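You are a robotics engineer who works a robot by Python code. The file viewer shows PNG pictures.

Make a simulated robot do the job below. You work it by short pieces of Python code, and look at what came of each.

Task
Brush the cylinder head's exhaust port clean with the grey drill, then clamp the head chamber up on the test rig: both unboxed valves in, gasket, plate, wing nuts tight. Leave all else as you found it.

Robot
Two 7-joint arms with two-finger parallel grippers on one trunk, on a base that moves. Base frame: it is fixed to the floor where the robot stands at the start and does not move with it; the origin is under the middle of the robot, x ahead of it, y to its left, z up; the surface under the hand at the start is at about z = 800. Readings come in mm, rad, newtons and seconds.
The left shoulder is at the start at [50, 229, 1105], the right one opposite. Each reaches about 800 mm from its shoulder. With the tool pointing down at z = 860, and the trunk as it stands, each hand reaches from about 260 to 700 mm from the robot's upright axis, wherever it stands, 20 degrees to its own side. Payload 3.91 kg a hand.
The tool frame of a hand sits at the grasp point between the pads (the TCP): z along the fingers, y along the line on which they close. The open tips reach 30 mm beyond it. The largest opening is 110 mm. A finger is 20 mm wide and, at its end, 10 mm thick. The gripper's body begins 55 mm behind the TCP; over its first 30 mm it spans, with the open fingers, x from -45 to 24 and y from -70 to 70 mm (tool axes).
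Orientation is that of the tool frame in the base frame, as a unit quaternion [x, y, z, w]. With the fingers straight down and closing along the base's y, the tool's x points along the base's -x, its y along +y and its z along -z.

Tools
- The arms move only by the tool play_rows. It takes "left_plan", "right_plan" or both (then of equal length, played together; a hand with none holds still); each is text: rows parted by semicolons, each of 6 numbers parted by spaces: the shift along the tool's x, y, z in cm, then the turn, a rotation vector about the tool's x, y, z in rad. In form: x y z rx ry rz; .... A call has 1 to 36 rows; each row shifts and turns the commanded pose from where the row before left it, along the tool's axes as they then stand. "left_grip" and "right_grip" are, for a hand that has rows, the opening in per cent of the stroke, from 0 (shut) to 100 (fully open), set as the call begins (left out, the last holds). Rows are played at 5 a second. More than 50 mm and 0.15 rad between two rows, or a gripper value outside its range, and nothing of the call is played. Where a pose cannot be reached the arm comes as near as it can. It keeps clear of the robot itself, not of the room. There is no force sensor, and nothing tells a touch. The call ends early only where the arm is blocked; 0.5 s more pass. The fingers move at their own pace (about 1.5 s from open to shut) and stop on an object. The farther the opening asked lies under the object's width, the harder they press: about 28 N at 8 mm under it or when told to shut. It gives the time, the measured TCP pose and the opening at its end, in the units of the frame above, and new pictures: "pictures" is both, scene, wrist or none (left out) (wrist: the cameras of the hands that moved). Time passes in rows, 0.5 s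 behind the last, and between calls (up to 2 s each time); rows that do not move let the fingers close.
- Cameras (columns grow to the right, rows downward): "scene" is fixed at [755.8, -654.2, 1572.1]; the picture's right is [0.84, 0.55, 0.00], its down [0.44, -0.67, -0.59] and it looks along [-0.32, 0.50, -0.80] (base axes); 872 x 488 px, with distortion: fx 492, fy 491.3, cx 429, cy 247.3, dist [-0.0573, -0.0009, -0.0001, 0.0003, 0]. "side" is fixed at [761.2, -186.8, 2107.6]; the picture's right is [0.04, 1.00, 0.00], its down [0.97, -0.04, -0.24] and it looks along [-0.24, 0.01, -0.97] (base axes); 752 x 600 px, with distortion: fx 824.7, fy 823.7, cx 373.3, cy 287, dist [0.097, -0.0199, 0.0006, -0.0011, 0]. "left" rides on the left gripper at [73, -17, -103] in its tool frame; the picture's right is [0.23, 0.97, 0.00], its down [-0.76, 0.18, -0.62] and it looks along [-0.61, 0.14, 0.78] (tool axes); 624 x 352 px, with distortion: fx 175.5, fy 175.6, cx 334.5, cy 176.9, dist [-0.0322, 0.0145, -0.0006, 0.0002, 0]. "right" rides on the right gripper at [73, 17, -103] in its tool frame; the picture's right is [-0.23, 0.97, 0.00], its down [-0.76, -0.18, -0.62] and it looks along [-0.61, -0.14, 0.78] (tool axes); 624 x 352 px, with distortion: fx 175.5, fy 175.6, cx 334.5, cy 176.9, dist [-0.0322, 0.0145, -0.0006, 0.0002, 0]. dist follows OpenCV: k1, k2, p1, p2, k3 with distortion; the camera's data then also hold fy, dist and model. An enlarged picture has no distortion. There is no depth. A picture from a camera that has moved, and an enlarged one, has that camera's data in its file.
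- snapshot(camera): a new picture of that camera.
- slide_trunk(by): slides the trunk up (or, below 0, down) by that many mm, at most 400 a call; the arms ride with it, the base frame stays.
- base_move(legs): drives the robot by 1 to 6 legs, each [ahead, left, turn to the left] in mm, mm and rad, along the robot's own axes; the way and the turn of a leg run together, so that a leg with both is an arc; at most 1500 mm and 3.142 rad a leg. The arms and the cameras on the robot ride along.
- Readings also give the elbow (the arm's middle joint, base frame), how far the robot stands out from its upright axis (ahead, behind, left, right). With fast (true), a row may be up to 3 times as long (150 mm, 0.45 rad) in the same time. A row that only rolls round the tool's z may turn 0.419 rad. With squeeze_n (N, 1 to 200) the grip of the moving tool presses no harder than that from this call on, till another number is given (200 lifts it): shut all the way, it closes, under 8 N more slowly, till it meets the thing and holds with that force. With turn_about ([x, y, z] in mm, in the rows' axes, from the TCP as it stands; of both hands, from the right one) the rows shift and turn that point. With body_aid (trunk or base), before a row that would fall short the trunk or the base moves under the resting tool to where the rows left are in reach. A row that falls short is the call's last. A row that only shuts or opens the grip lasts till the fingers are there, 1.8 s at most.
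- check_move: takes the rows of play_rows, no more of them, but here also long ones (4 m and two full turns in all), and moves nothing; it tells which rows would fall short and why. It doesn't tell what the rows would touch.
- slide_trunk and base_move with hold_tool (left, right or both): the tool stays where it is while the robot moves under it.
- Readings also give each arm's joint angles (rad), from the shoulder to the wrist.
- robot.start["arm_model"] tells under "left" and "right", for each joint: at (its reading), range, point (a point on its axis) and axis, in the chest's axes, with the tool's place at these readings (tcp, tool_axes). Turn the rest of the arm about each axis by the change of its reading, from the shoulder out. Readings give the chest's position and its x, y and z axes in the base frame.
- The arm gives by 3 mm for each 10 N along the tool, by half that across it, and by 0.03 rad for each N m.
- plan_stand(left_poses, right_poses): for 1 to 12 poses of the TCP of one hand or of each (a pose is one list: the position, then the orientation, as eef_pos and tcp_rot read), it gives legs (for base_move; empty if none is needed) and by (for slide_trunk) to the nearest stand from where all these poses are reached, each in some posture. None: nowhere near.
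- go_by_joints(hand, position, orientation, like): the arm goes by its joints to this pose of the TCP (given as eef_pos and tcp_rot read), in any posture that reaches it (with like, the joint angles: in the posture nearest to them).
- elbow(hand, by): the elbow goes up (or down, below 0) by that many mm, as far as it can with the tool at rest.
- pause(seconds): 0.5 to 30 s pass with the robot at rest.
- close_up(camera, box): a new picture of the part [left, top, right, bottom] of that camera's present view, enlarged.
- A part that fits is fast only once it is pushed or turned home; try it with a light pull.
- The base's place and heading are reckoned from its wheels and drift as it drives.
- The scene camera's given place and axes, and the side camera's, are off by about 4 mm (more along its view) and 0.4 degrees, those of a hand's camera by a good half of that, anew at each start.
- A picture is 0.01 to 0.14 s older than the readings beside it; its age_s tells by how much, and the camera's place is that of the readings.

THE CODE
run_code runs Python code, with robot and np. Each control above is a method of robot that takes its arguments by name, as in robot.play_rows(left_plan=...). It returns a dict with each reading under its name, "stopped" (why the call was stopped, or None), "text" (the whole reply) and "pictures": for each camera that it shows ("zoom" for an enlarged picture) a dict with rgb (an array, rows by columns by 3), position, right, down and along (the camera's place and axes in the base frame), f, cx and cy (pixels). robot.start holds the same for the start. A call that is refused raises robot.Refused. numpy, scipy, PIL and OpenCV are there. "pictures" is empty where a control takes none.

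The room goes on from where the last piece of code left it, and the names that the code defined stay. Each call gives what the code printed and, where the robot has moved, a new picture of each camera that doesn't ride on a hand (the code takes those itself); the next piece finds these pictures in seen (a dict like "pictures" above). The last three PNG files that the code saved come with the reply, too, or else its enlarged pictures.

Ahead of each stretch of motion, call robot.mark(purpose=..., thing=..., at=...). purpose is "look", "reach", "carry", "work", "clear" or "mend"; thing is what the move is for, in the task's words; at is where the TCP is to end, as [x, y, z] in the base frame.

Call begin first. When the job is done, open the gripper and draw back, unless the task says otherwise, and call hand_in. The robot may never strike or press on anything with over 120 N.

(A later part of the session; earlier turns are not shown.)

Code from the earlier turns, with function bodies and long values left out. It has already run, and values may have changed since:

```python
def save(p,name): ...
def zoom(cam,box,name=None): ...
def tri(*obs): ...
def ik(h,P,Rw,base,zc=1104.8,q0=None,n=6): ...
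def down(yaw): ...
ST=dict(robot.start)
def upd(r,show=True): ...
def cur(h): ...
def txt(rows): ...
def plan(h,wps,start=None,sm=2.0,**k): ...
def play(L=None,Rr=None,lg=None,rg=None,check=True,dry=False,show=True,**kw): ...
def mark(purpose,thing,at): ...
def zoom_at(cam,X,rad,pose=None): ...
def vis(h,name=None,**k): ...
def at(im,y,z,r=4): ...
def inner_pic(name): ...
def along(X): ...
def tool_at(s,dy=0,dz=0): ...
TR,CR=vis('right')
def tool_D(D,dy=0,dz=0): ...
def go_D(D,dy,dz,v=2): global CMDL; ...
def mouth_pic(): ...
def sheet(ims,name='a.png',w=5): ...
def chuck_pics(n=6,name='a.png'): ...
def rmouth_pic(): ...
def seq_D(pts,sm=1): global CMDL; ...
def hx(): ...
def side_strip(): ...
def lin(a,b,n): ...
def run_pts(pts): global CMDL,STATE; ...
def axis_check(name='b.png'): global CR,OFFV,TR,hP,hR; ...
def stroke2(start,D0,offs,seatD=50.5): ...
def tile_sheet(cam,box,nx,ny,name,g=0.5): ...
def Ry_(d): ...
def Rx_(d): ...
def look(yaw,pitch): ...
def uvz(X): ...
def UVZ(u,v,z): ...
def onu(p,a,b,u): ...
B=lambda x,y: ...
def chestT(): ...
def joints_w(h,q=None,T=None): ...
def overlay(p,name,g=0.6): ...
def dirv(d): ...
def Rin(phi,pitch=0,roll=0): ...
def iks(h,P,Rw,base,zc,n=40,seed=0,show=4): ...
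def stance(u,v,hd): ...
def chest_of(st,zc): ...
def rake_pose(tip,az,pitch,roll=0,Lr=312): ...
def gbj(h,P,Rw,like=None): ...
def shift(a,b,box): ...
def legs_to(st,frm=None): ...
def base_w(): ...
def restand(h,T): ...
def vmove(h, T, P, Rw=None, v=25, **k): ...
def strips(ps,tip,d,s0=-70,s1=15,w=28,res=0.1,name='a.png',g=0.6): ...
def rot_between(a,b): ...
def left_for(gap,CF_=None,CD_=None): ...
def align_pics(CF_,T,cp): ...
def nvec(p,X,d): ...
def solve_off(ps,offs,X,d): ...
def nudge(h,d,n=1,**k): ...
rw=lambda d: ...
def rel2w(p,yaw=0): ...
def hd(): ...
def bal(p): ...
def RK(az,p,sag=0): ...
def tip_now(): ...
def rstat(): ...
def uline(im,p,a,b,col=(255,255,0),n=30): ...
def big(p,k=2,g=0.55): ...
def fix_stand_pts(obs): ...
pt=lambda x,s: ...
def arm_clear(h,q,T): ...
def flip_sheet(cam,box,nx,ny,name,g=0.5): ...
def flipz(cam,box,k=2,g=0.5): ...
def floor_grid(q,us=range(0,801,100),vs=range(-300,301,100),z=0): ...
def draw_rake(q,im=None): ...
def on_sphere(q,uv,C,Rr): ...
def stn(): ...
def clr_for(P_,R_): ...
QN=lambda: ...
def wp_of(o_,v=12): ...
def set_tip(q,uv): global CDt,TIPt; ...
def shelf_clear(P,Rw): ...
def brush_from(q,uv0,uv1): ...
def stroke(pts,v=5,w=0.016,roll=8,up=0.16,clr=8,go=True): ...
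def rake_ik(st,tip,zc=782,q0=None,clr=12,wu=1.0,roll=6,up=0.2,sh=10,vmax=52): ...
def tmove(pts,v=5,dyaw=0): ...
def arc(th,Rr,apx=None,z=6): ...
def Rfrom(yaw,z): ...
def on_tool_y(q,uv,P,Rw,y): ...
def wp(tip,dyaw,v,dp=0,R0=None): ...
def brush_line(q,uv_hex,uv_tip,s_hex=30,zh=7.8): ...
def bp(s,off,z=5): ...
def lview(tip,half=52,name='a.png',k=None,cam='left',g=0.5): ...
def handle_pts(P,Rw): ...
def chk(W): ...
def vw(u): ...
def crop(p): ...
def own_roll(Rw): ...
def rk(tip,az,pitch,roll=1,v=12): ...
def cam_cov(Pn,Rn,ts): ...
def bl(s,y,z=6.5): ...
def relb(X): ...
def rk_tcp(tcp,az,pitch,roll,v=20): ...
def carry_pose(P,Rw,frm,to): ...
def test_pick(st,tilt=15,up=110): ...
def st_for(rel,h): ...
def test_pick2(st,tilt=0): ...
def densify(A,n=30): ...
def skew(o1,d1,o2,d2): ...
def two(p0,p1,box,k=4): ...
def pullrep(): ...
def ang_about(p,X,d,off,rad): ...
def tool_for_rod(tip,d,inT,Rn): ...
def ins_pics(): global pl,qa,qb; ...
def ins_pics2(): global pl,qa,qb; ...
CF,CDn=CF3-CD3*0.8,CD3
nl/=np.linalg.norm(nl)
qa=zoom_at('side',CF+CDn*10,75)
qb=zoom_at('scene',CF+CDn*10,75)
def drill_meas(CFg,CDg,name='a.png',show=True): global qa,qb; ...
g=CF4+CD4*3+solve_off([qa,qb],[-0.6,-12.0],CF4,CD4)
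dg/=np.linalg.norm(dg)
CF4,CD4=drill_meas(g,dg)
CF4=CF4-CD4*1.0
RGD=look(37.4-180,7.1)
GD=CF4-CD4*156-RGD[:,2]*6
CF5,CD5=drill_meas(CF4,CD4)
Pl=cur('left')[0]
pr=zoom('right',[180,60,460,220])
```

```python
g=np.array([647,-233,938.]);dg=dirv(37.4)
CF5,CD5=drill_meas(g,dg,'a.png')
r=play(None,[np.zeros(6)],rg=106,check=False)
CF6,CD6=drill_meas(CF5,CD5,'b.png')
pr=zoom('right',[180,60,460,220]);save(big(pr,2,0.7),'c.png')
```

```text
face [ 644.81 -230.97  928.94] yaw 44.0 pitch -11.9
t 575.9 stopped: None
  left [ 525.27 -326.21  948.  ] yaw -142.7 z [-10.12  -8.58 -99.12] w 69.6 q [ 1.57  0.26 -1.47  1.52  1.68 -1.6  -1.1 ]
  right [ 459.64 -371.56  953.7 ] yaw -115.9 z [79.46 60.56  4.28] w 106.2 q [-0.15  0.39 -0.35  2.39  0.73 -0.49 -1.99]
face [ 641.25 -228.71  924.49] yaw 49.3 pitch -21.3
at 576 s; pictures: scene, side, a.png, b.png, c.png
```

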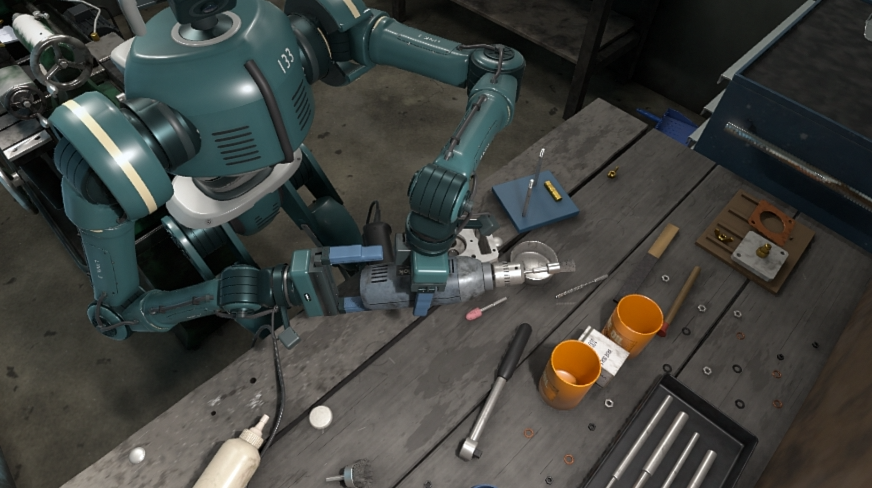

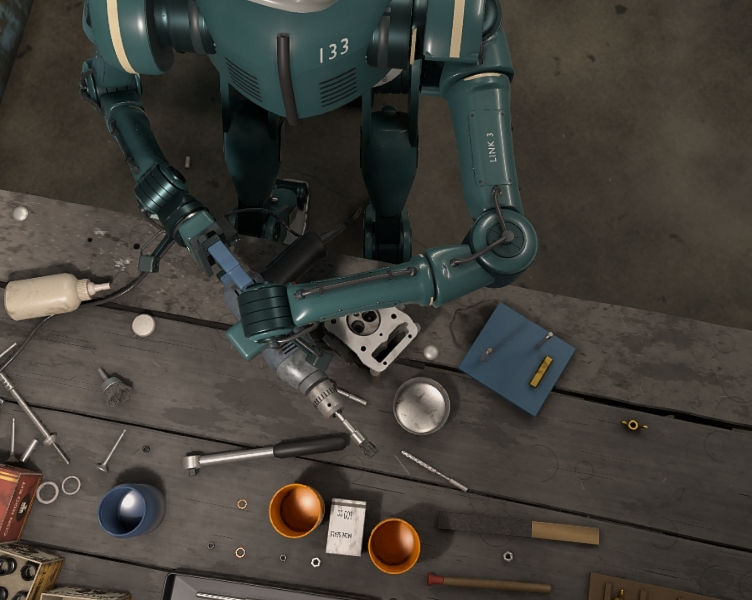

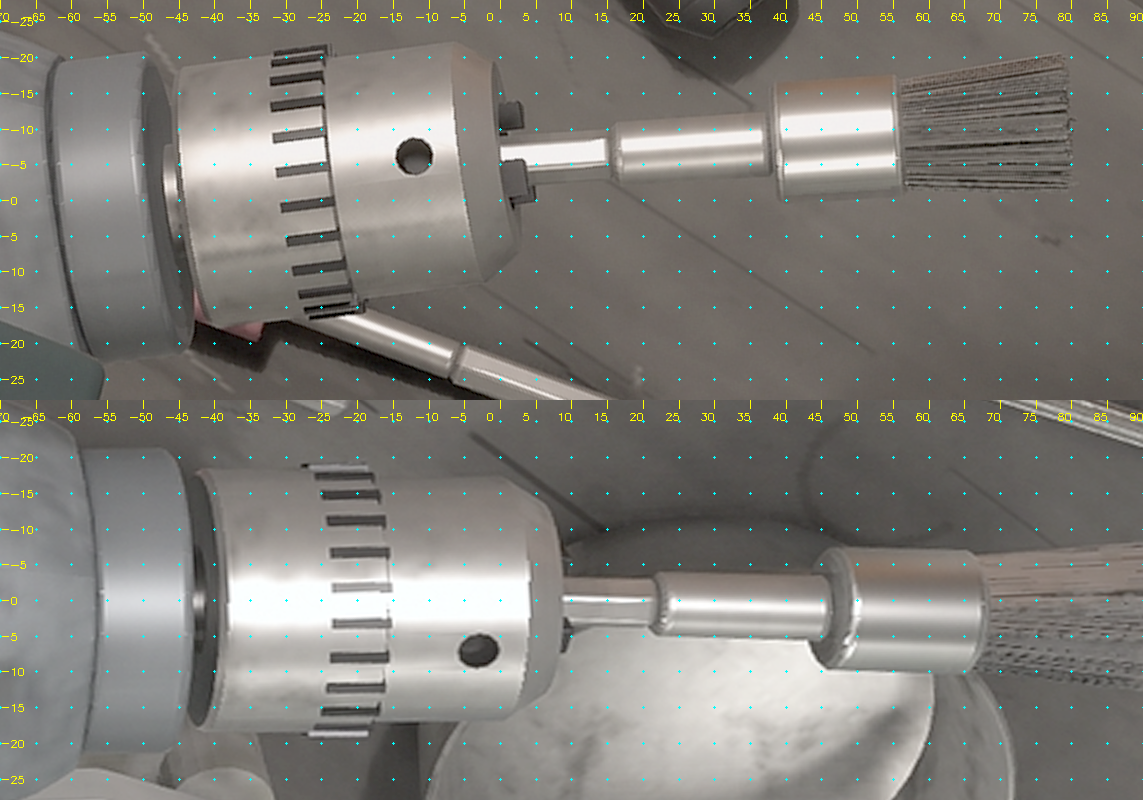

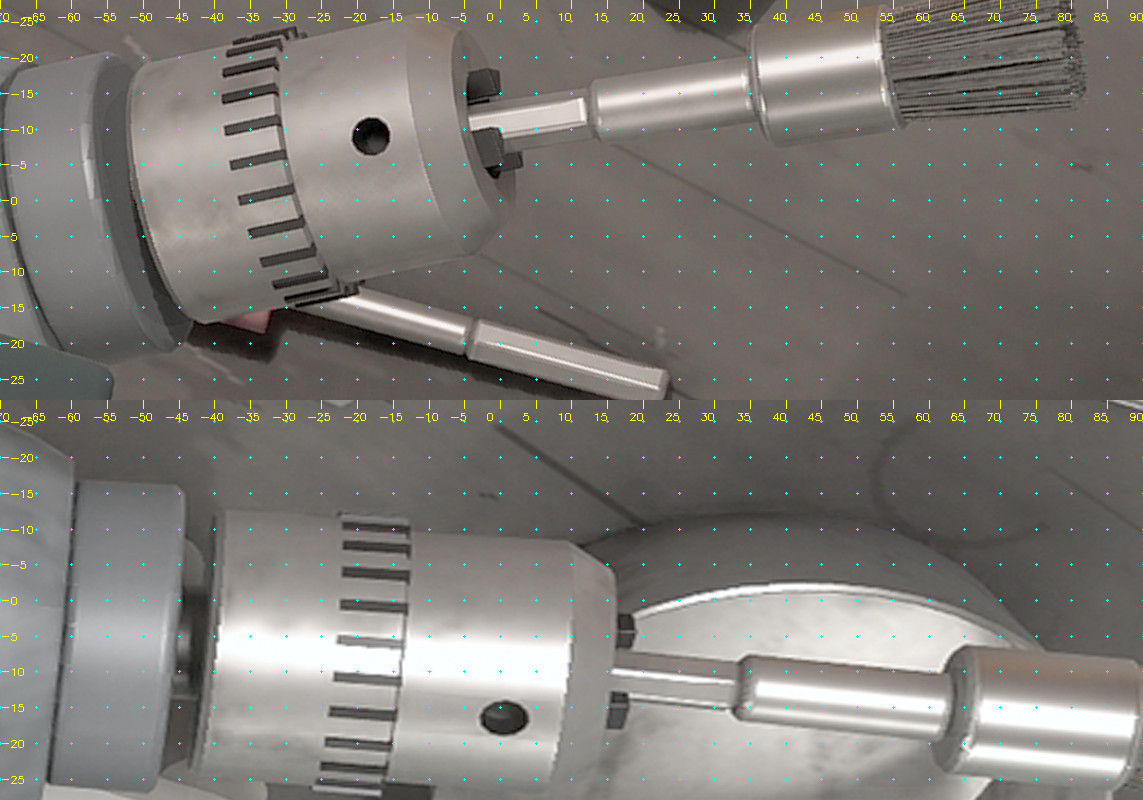

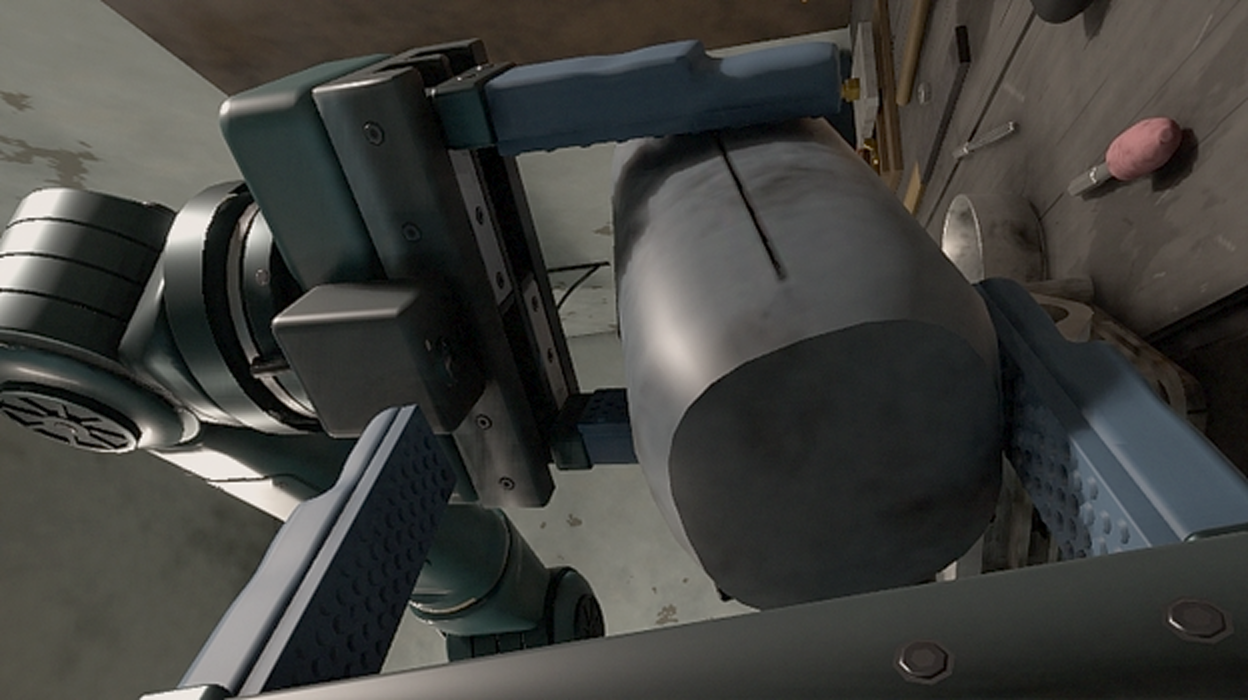

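```python
mark('mend','grey drill',cur('left')[0]-CDn*4)
nudge('right',[0,0,-9]+dirv(37.4)*10,3,rg=84,show=False)
r=play(None,[np.zeros(6)],rg=0,check=False,show=True)
assert 60<ST['right_gripper_width']<66
r=play([np.zeros(6)],lg=78,check=False)
qa=zoom_at('side',np.array([650,-230,935.]),80);qb=zoom_at('scene',np.array([650,-230,935.]),80)
save(big(qa,1.5,0.7),'a.png');save(big(qb,1.5,0.7),'b.png')
```

```text
t 578.2 stopped: None
  left [ 526.25 -324.99  949.5 ] yaw -142.7 z [-10.12  -8.58 -99.12] w 69.6 q [ 1.57  0.26 -1.47  1.51  1.68 -1.61 -1.11]
  right [ 466.28 -367.84  942.6 ] yaw -122.8 z [79.44 60.66  3.2 ] w 62.3 q [-0.13  0.39 -0.37  2.35  0.73 -0.47 -2.  ]
t 579.1 stopped: None
  left [ 524.26 -325.73  954.1 ] yaw -142.3 z [ -9.85  -8.11 -99.18] w 77.7 q [ 1.58  0.26 -1.47  1.52  1.68 -1.61 -1.09]
  right [ 467.68 -367.92  939.6 ] yaw -142.9 z [79.64 60.47 -0.01] w 62.5 q [-0.13  0.38 -0.37  2.35  0.7  -0.52 -1.98]
at 579 s; pictures: scene, side, a.png, b.png
```

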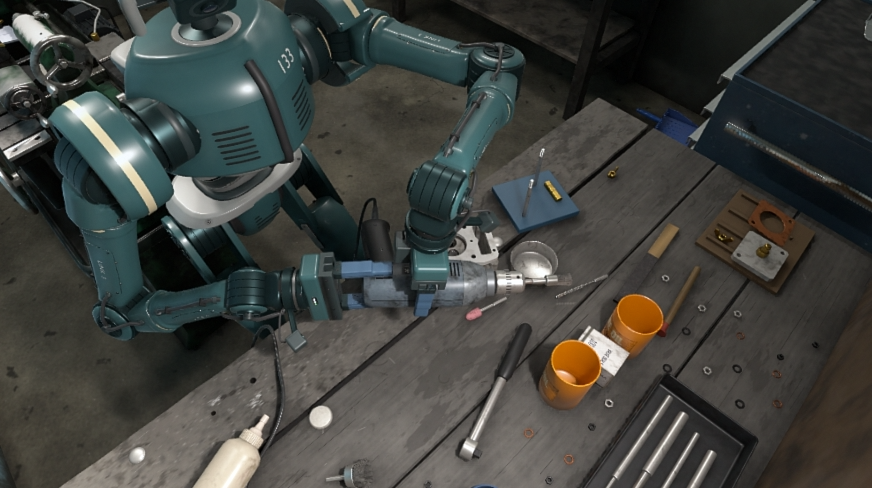

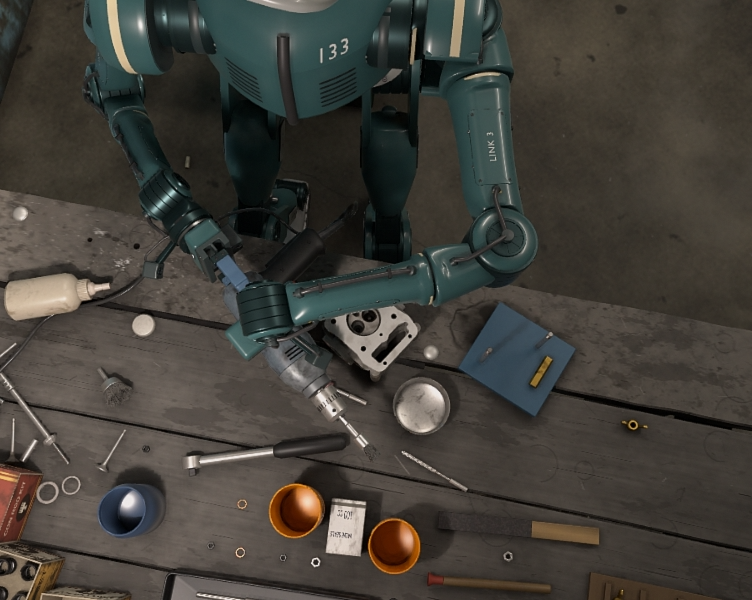

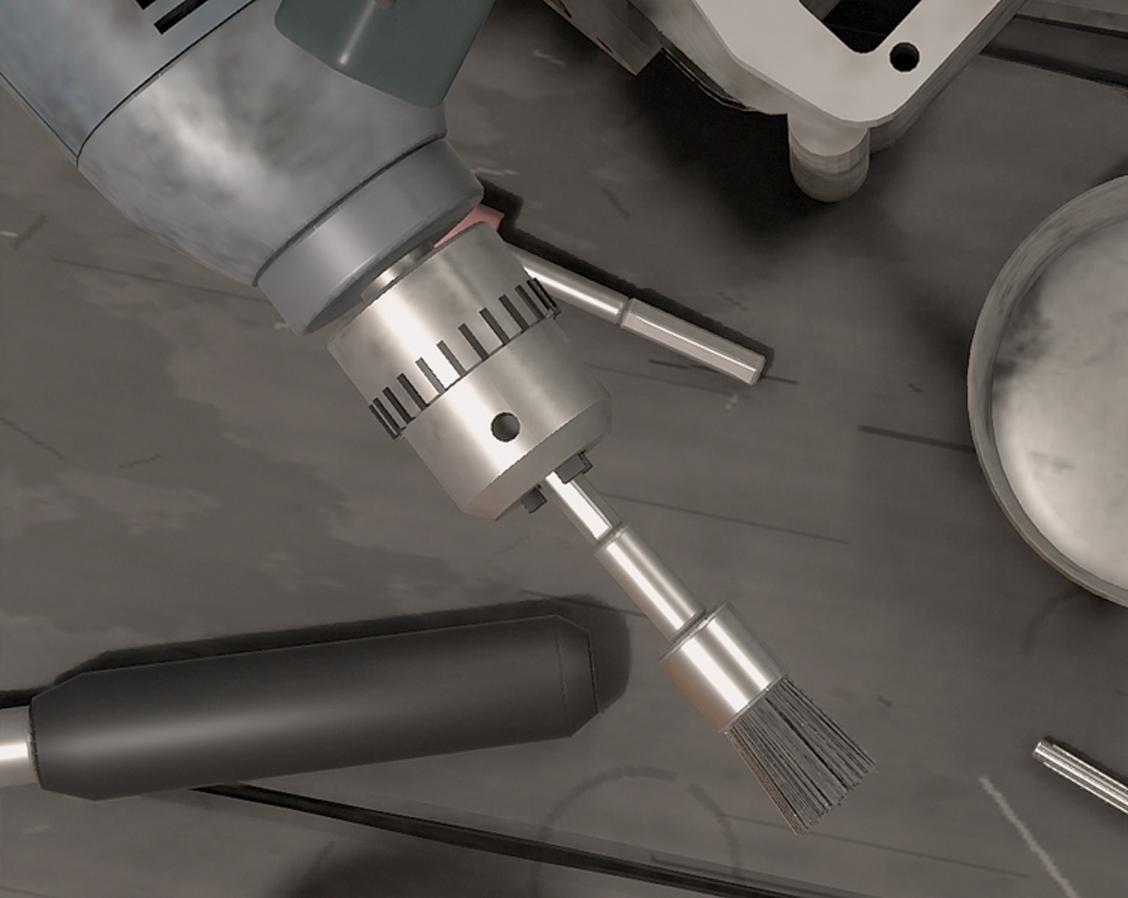

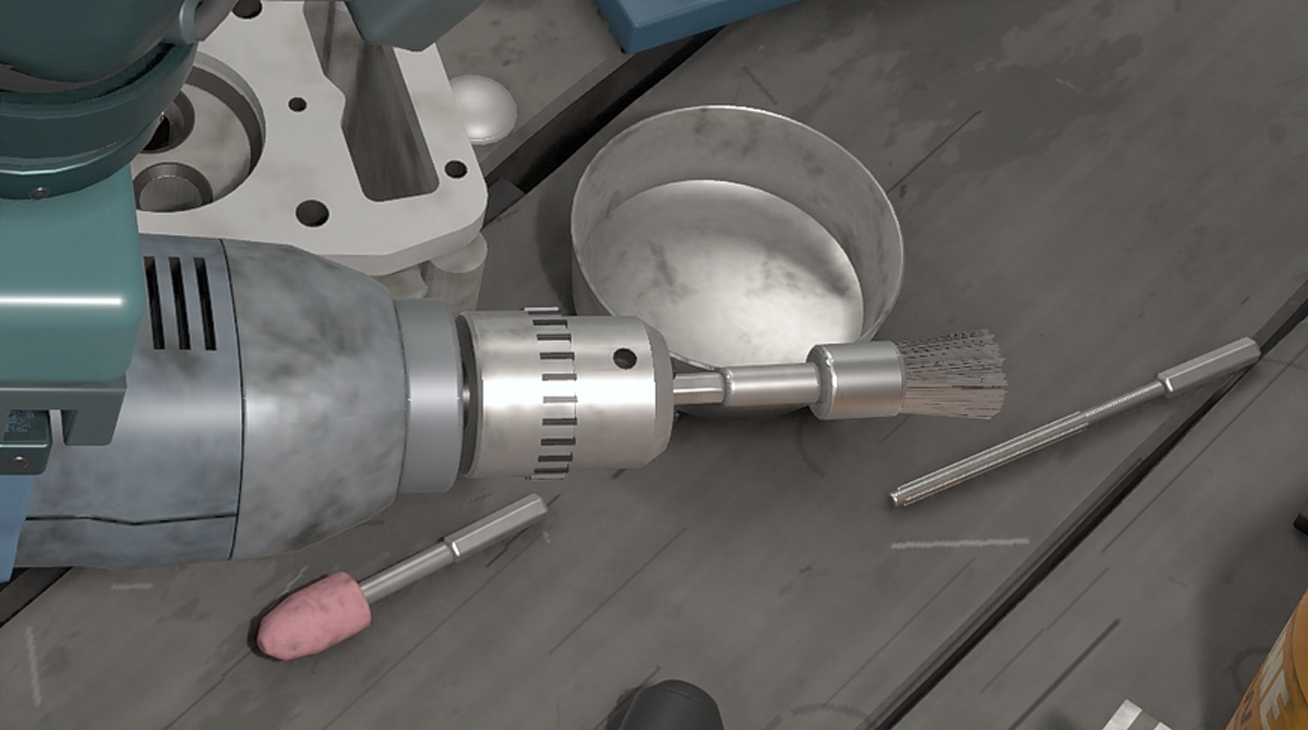

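```python
qa2,qb2=big(qa,1.5,0.7),big(qb,1.5,0.7)
X1,e1=tri((qa2,535,452.5),(qb2,642.5,391.5));X2,e2=tri((qa2,350.5,211.5),(qb2,392,396));print(X1,e1,X2,e2,np.linalg.norm(X1-X2))
PRr=cur('right')[0];dg=X1-(PRr-[0,0,0]);dg/=np.linalg.norm(dg);print(dg,(X1-X2)/np.linalg.norm(X1-X2))
dg=(dg*2+(X1-X2)/np.linalg.norm(X1-X2));dg/=np.linalg.norm(dg)
CF4=X1+dg*5.2;CD4=dg
strips([qa,qb],CF4,CD4,-70,90,28,0.14,'a.png')
Pl=cur('left')[0];print('left rel',(Pl-CF4)@CD4,(Pl-CF4)@nl,(Pl-(CF4+CD4*((Pl-CF4)@CD4)))[2],'pitch',np.degrees(np.arcsin(CD4[2])),np.degrees(np.arctan2(CD4[1],CD4[0])))
```

```text
[ 650.48 -235.46  932.19] [0.71, 0.71] [ 605.46 -267.61  933.25] [0.25, 0.25] 55.33336390638631
[ 0.81  0.59 -0.03] [ 0.81  0.58 -0.02]
left rel -160.93618387004975 2.4786720986422655 17.508734326000877 pitch -1.6185152128557978 35.79012823793774
at 579 s; pictures: a.png
```

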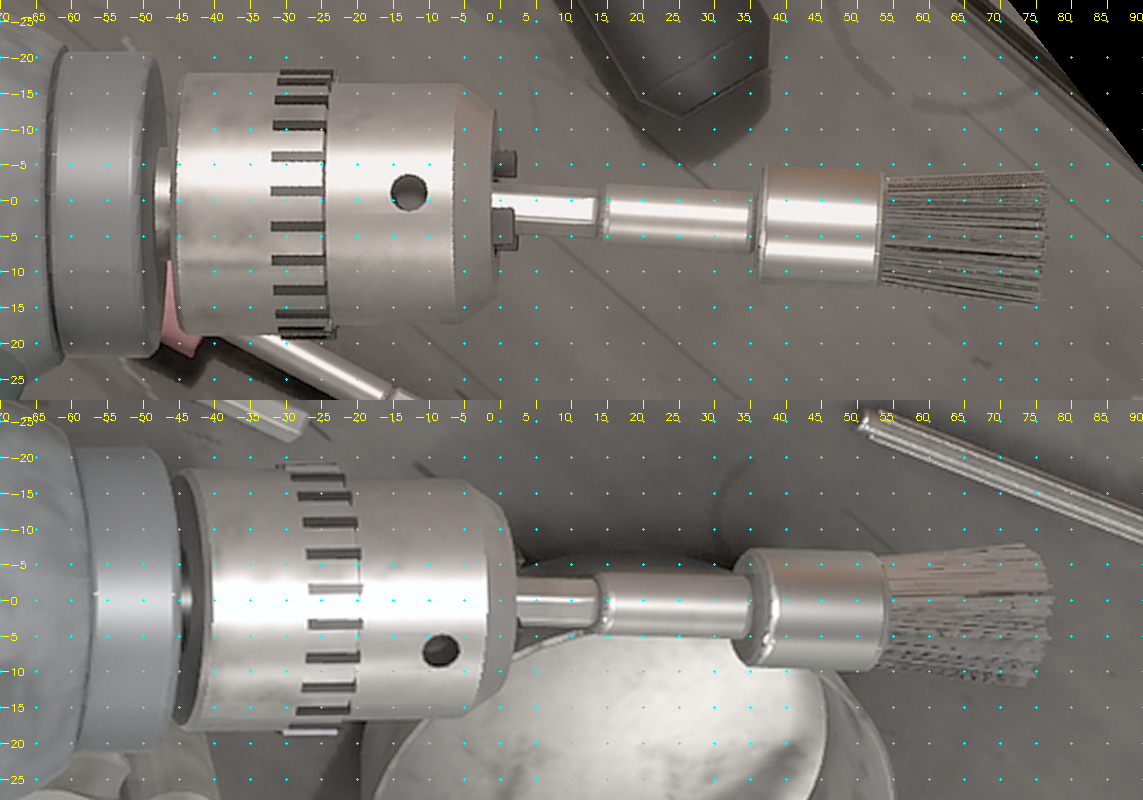

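```python
nl=np.cross([0,0,1],CD4);nl/=np.linalg.norm(nl)
RGD=look(35.9-180,1.6);GD=CF4-CD4*161.0-RGD[:,2]*6;print(GD,RGD[:,0])
r=play(plan('left',[(GD,RGD,6)],sm=1.0),check=False,show=False)
Pl=cur('left')[0];print('left rel',(Pl-CF4)@CD4,(Pl-CF4)@nl,(Pl-(CF4+CD4*((Pl-CF4)@CD4)))[2])
err=(Pl-CF4)@CD4+161.0
if abs(err)>1.0: print('off by',err)
else:
    r=play([np.zeros(6)],lg=0,check=False,show=False);print(ST['left_gripper_width'])
    assert 66<ST['left_gripper_width']<71
    mark('clear','grey drill',cur('right')[0])
    r=play([np.zeros(6),np.r_[0,0,-0.25,0,0,0],np.r_[0,0,-0.25,0,0,0]],[np.zeros(6)]*3,rg=94,check=False)
qa=zoom_at('side',CF4+CD4*5,80);qb=zoom_at('scene',CF4+CD4*5,80);strips([qa,qb],CF4,CD4,-70,90,32,0.14,'a.png')
pr=zoom('right',[180,60,460,220]);save(big(pr,2,0.7),'c.png')
```

```text
[ 524.29 -326.44  942.59] [ 0.81  0.59 -0.03]
left rel -161.618971691367 -0.960838789164151 3.2894492142960416
69.5
t 583.0 stopped: None
  left [ 524.27 -326.63  937.9 ] yaw -144.5 z [ -2.22  -2.21 -99.95] w 69.5 q [ 1.58  0.23 -1.52  1.54  1.61 -1.61 -1.08]
  right [ 466.57 -367.13  946.5 ] yaw -110.9 z [78.93 61.17  5.32] w 94.0 q [-0.13  0.39 -0.38  2.35  0.74 -0.45 -2.  ]
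at 583 s; pictures: scene, side, a.png, c.png
```

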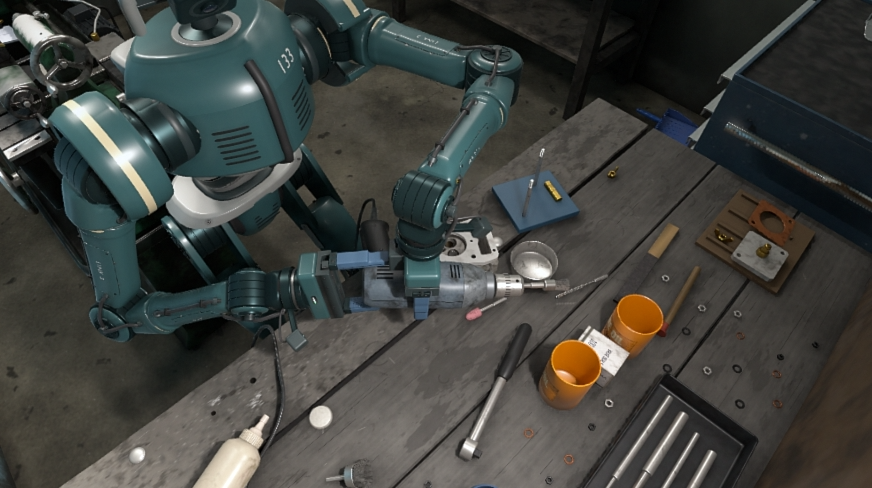

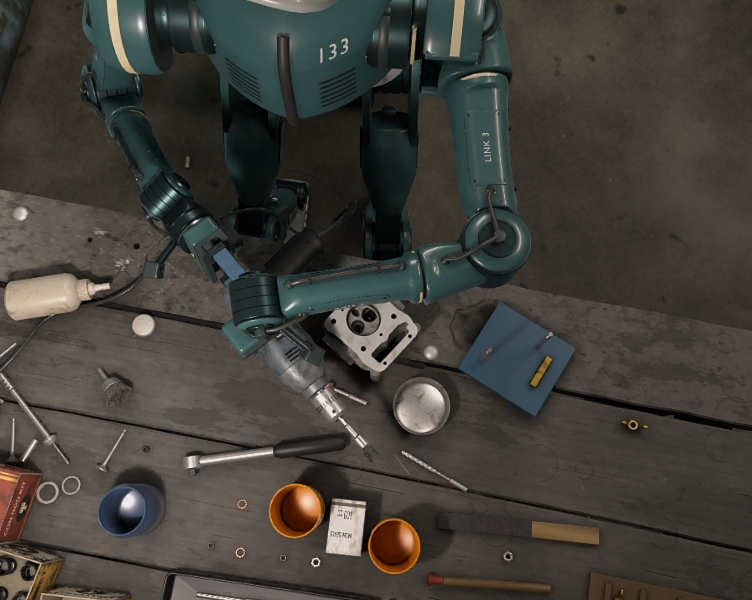

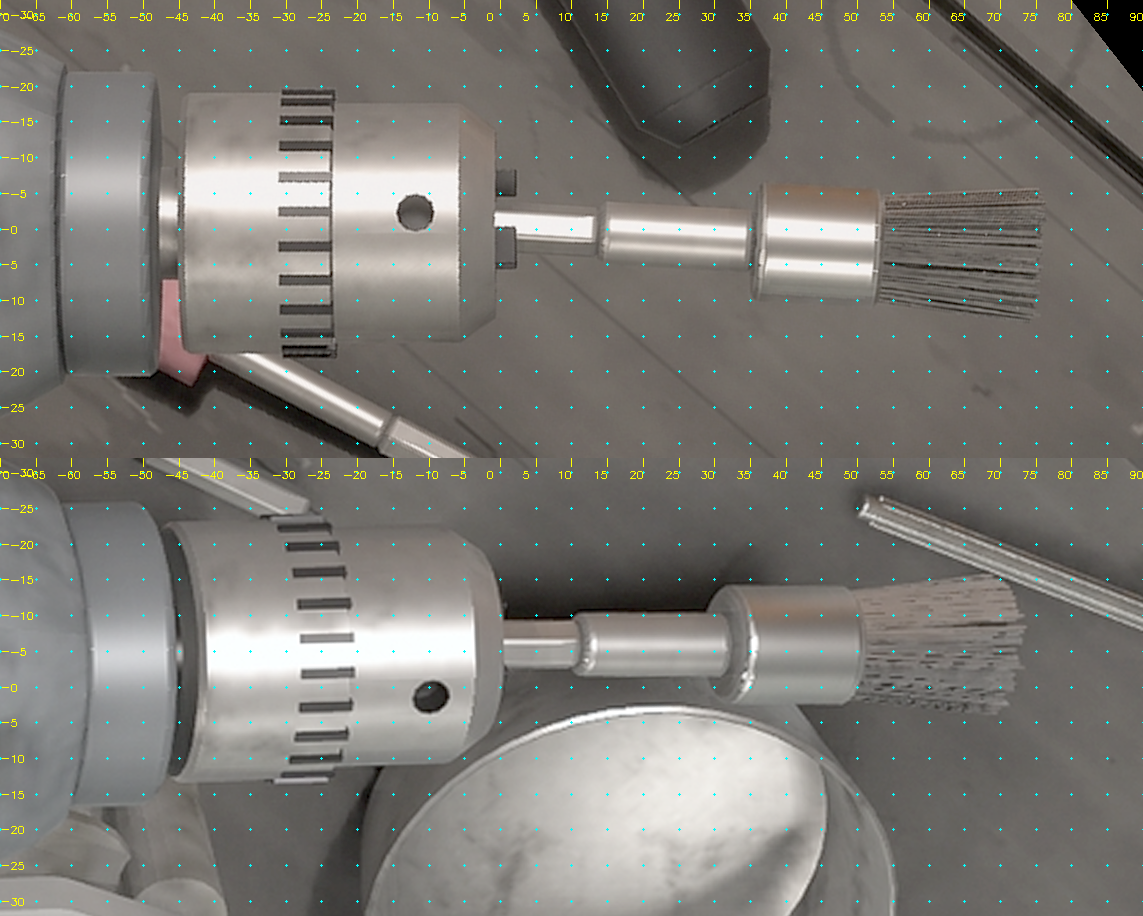

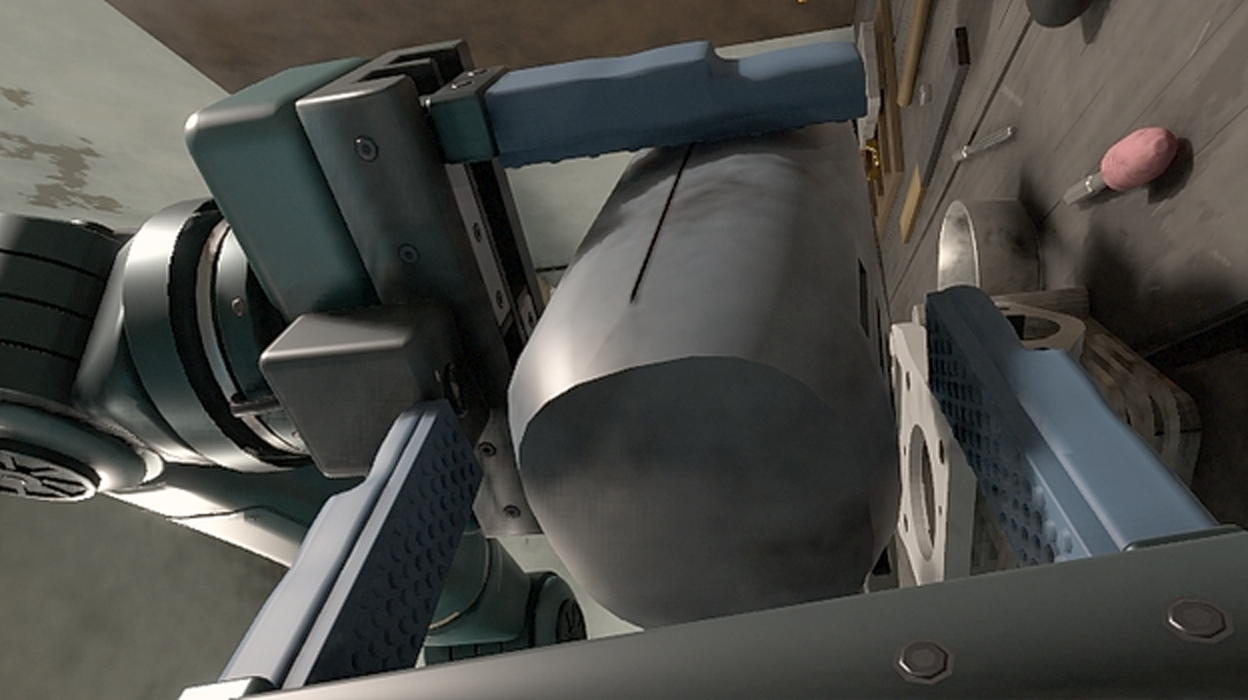

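```python
TL=cur('left')
CF5=CF4+solve_off([qa,qb],[-0.9,-6.2],CF4,CD4)-CD4*1.3;CD5=CF5-(TL[0]+TL[1][:,2]*4);CD5/=np.linalg.norm(CD5);print(CF5,CD5)
DinL=(TL[1].T@(CF5-TL[0]),TL[1].T@CD5);print('drill in left',DinL)
WS=(47.4,-419.0,0.166);B_now=base_w()
axh=dirv(115.7)
FACE_B=np.array([359,-171,830.5])-axh*2.8+axh*45;print('face target',FACE_B)
dB=axh*np.cos(0.02)+[0,0,0.02]
PLb,RLb=tool_for_rod(FACE_B,dB,DinL,down(-64.3));print(PLb,RLb[:,2])
Pc_,Rc_=carry_pose(PLb+[0,0,135],RLb,WS,B_now);print(Pc_)
PRc,RRc=carry_pose(np.array([470,-570,1010.]),down(32),WS,B_now);print(PRc)
P0,R0=cur('left');ax=dirv(36)
L=plan('left',[(P0+ax*52+[0,0,2],None,14),(P0+ax*62+[0,0,35],None,20),(Pc_,Rc_,16)],w=0.085)
Pr,Rr0=cur('right')
Rr=plan('right',[(Pr-ax*22,None,5),(Pr-ax*26+[10,-25,10],None,12),(PRc,RRc,25)],w=0.14)
print(len(L),len(Rr))
play(L,Rr,dry=True)
for nm,h,P_,R_ in(('L','left',PLb,RLb),('R','right',TR[0],TR[1])):print(nm,ik(h,P_,R_,WS,1105,np.array(ST[h+'_joint angles'])))
```

```text
[ 653.81 -233.92  921.61] [ 0.81  0.58 -0.08]
drill in left (array([159.72,  -0.2 ,  11.36]), array([ 1.  , -0.  ,  0.05]))
face target [ 340.7  -132.97  830.5 ]
[ 410.14 -277.26  831.29] [-0.03  0.06 -1.  ]
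[ 468.51 -231.46  966.29]
[ 442.51 -529.12 1010.  ]
21 27
27 rows; check: right hand would fall short: row 11, 12, 13, 14, 15, 16, 17, 18, 19, 20, 21, 22, 23, 24, 25, 26 (row 11: joint 4 at its end (1 is at the shoulder); short by 6.0 mm and 0.105 rad; another posture of the arm reaches the last pose; with body_aid the robot looks for a place from which the rows are in reach)
L (array([ 1.52,  0.49, -1.79,  1.93,  1.45, -1.42,  0.17]), 0.00023844408067069596, array([ 316.64,  -12.57, 1086.88]))
R (array([ 0.04, -0.4 , -0.56,  1.95, -0.4 , -2.01, -0.02]), 65.72651467425307, array([ 140.37, -502.84,  824.66]))
at 583 s; pictures: scene, side
```

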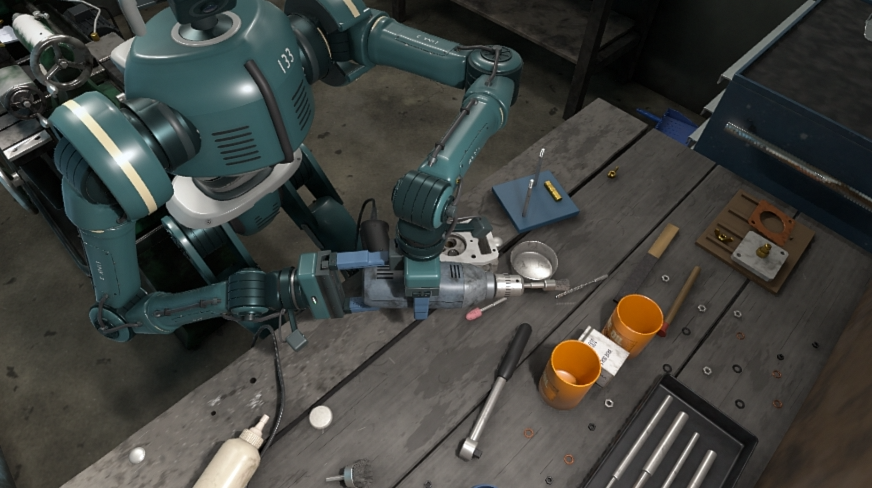

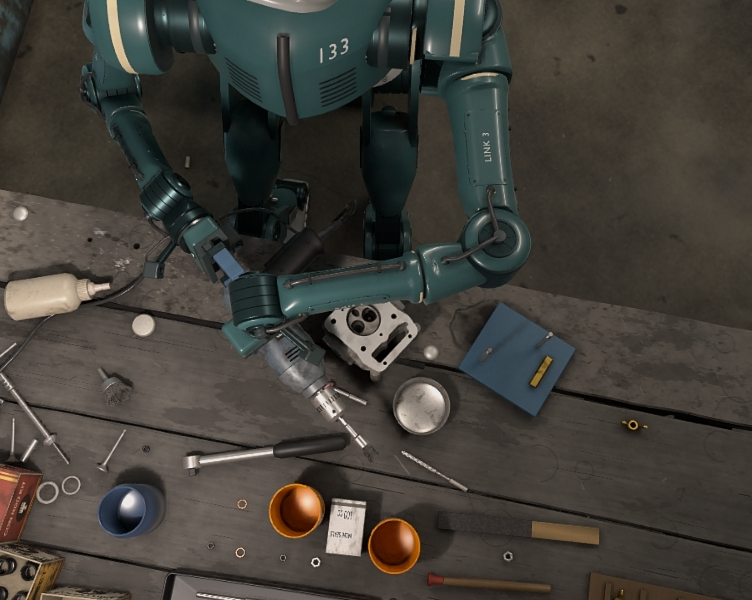

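```python
res=iks('right',TR[0],TR[1],WS,1105)
dB=axh.copy();PLb,RLb=tool_for_rod(FACE_B,dB,DinL,down(-64.3));print(PLb,RLb[:,2])
Pc_,Rc_=carry_pose(PLb+[0,0,135],RLb,WS,B_now)
L=plan('left',[(P0+ax*58+[0,0,2],None,14),(P0+ax*70+[0,0,35],None,20),(Pc_,Rc_,16)],w=0.085)
for tgt in([520,-520,960],[500,-500,930],[560,-560,980],[480,-480,900]):
    Rr=plan('right',[(Pr-ax*14,None,3),(Pr-ax*14+[25,-40,5],None,15),(np.array(tgt,float),down(15),25)],w=0.14)
    print(tgt,len(Rr),robot.check_move(right_plan=txt(Rr))['text'][:300])
```

```text
lim 0.69 [ 1.53  0.22 -1.78  1.91  1.45 -1.39  1.31] [ 445. -635. 1087.]
  lim 0.72 [ 1.58  0.21 -1.84  1.91 -1.66  1.33 -1.83] [ 445. -631. 1103.]
[ 410.12 -277.22  834.5 ] [-0.02  0.04 -1.  ]
[520, -520, 960] 28 every row is in reach
[500, -500, 930] 28 every row is in reach
[560, -560, 980] 28 every row is in reach
[480, -480, 900] 28 every row is in reach
at 583 s; pictures: scene, side
```

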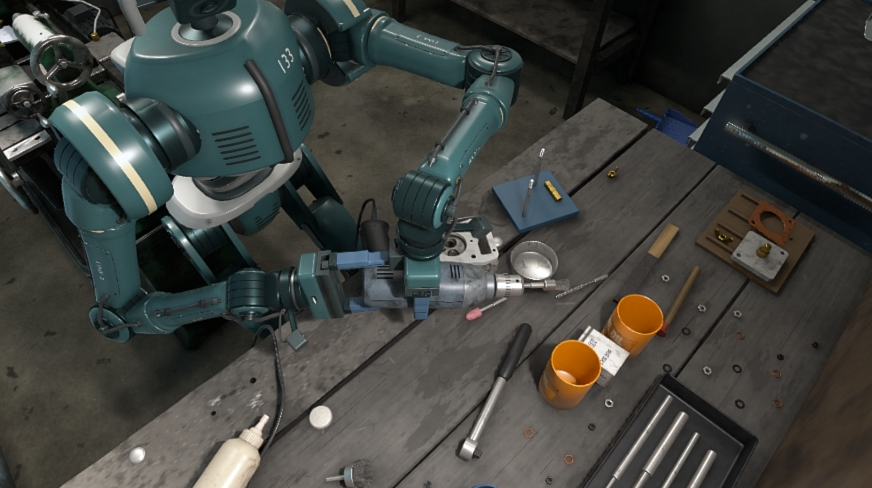

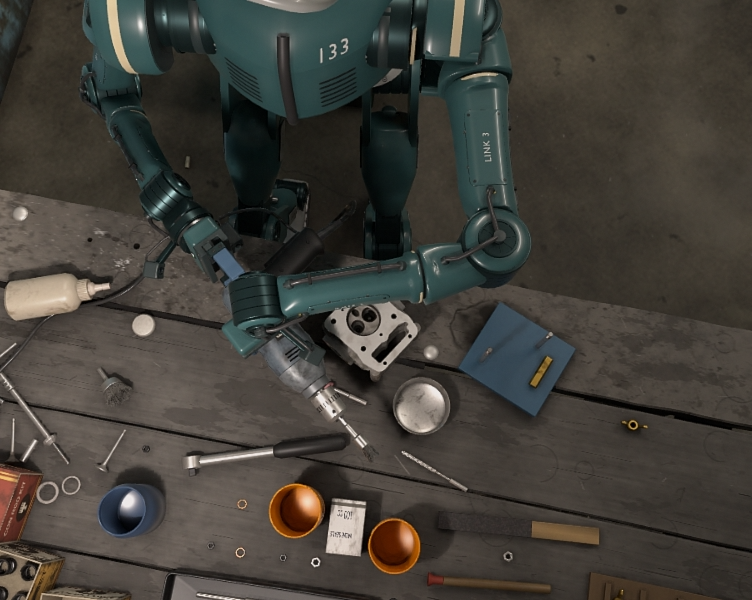

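```python
Pc_,Rc_=carry_pose(PLb+[0,0,150],RLb,WS,B_now)
L=plan('left',[(P0+ax*58+[0,0,2],None,14),(P0+ax*66+[0,0,45],None,20),(Pc_,Rc_,16)],w=0.08)
Rr=plan('right',[(Pr-ax*14,None,3),(Pr-ax*14+[25,-40,5],None,15),(np.array([500,-530,965.]),down(15),25)],w=0.14)
mark('carry','grey drill',Pc_)
r=play(L,Rr,rg=84)
print(ST['right_elbow'] if 'right_elbow' in ST else [k for k in ST])
```

```text
t 592.0 stopped: None
  left [ 467.94 -232.59  992.1 ] yaw -81.1 z [ -0.75   5.33 -99.86] w 69.5 q [ 1.72  0.51 -1.49  1.94  1.76 -1.72  0.15]
  right [ 500.66 -528.07  963.6 ] yaw 14.9 z [  -0.76   -0.31 -100.  ] w 83.7 q [ 1.41  0.81 -1.21  1.83  1.53 -1.84  0.61]
[287.0, -736.6, 1076.9]
at 592 s; pictures: scene, side
```

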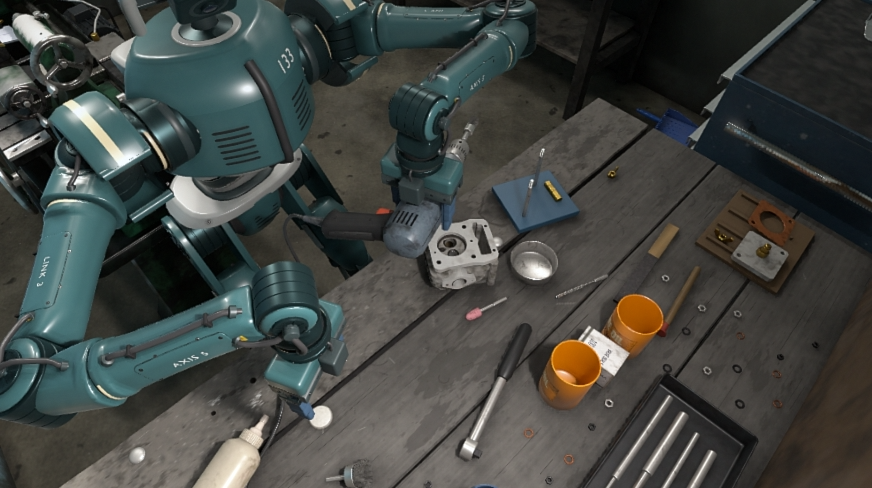

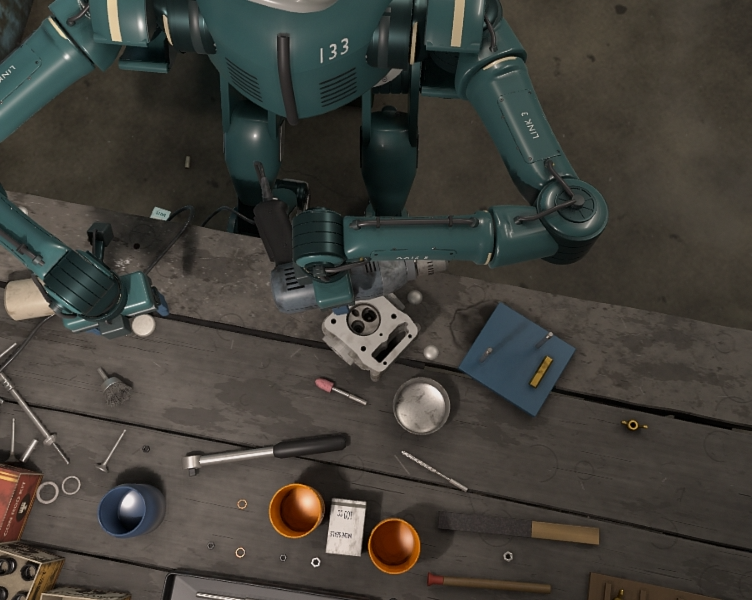

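```python
TL=cur('left');Fg=TL[0]+TL[1]@DinL[0];Dg=TL[1]@DinL[1];print(Fg,Dg,ST['chest position'])
qa=zoom_at('side',Fg,90);qb=zoom_at('scene',Fg,90)
strips([qa,qb],Fg,Dg,-70,90,45,0.18,'a.png')
save(big(zoom('scene',[180,150,420,440]),1.5,0.6),'b.png')
pr=robot.snapshot(camera='right')['pictures']['right'];save(big(pr,2,0.6),'c.png')
```

```text
[442.85 -74.46 989.35] [-0.16  0.99  0.01] [78.8, -262.2, 1104.9]
at 592 s; pictures: a.png, b.png, c.png
```

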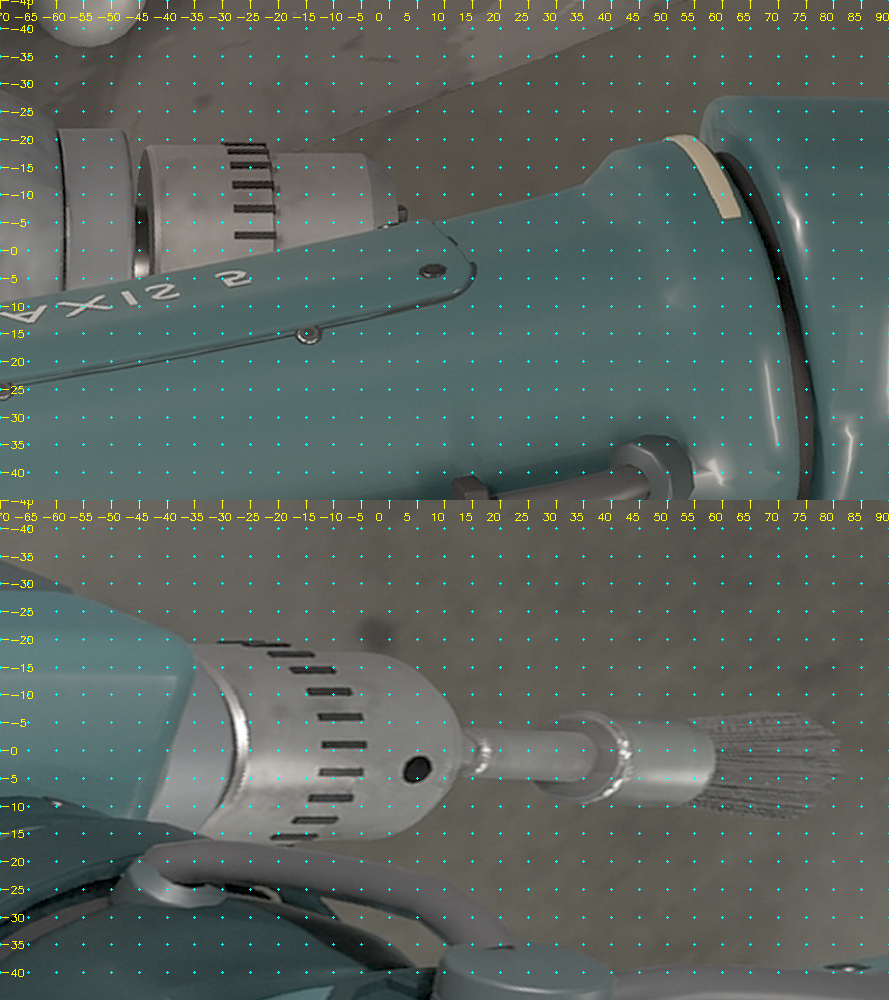

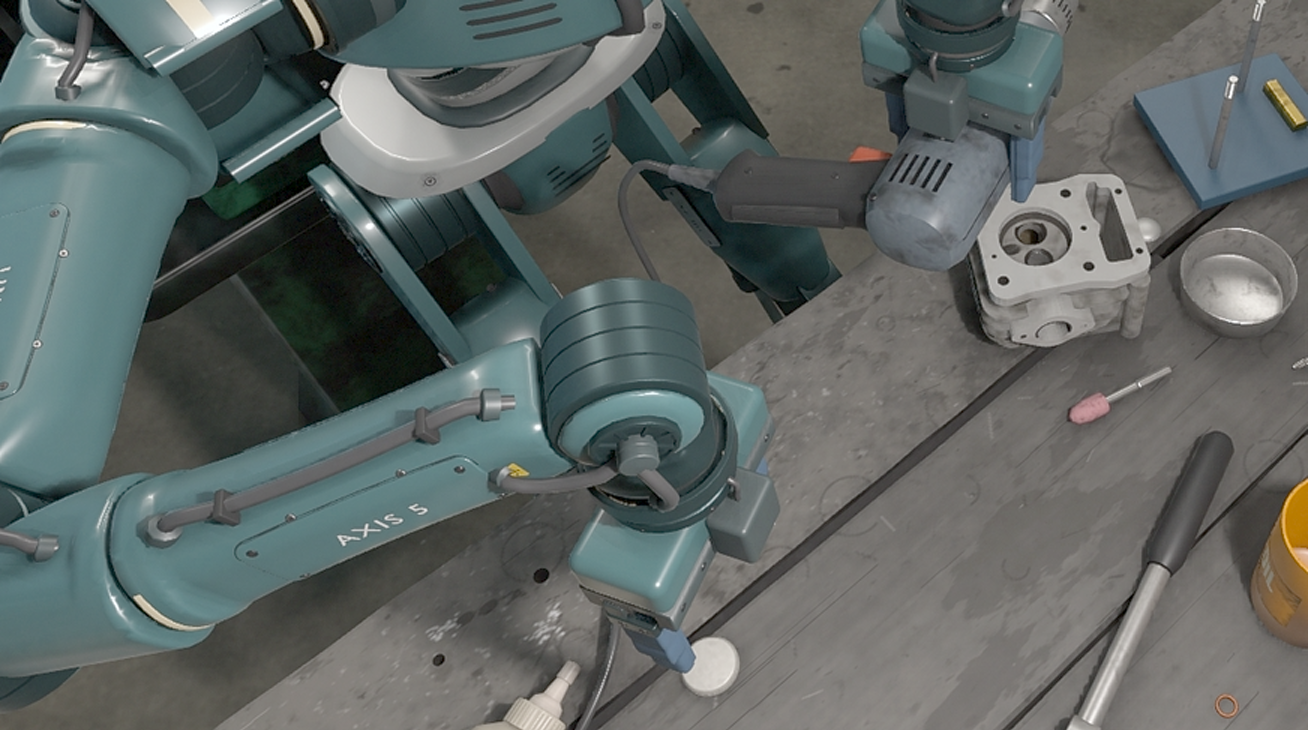

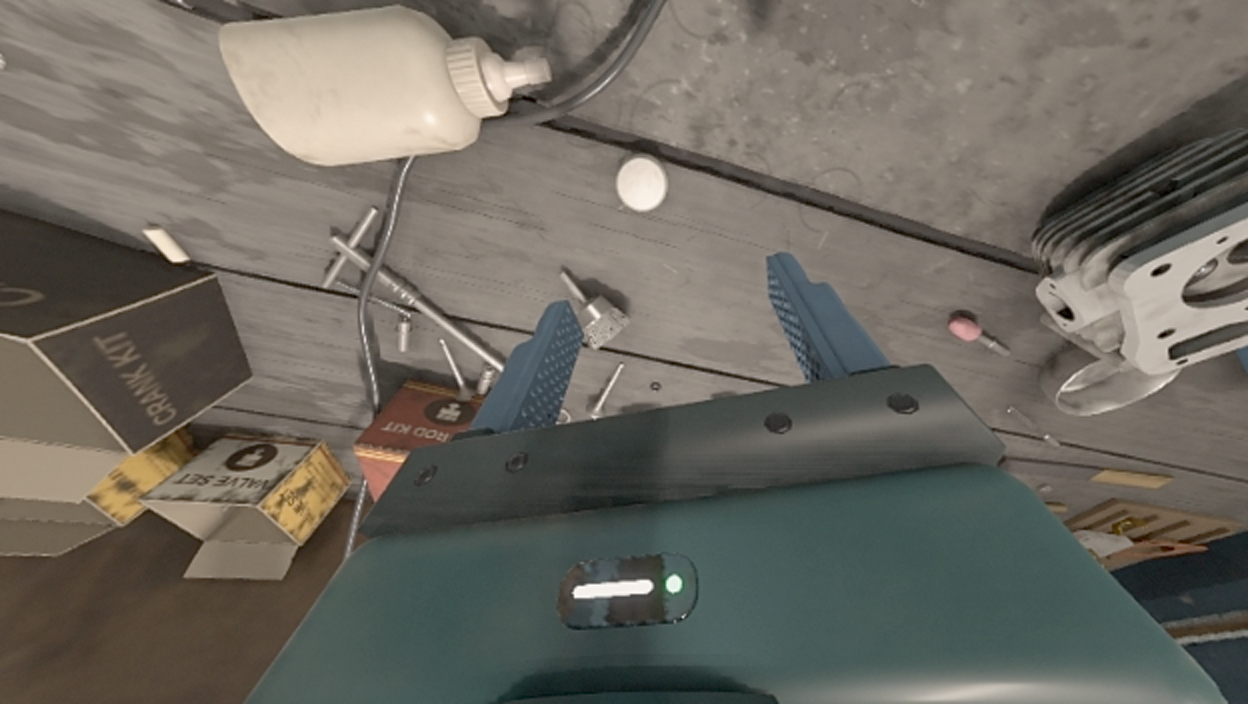

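```python
lg_=legs_to(WS,base_w());print(lg_)
mark('carry','grey drill',PLb)
r=upd(robot.base_move(legs=[lg_]));print(r['text'][:200] if r['stopped'] else '',base_w())
T,cp=vis('right')
```

```text
[-36.38675991102731, -154.9828754840925, 0.28883738591506086]
t 594.1 stopped: None
  left [ 409.37 -275.31  991.4 ] yaw -64.0 z [ -2.01   4.75 -99.87] w 69.5 q [ 1.72  0.51 -1.49  1.94  1.76 -1.72  0.16]
  right [ 526.12 -548.63  963.5 ] yaw 31.7 z [  -0.66   -0.61 -100.  ] w 83.7 q [ 1.41  0.81 -1.21  1.83  1.53 -1.84  0.61]
 (np.float64(46.900354316925025), np.float64(-418.9108361738473), np.float64(0.172752300131594))
right inliers 42 of 49 med 0.14 dpos [-1.32 -1.75  0.02] drot mrad [ 2.14 -1.46 -6.12]
 tool by vision [ 525.12 -551.14  963.94] reading [ 526.12 -548.63  963.5 ] z [  -0.33   -0.65 -100.  ]
at 595 s; pictures: scene, side, 1602_zoom.png, 1603_zoom.png, 1604_zoom.png
```

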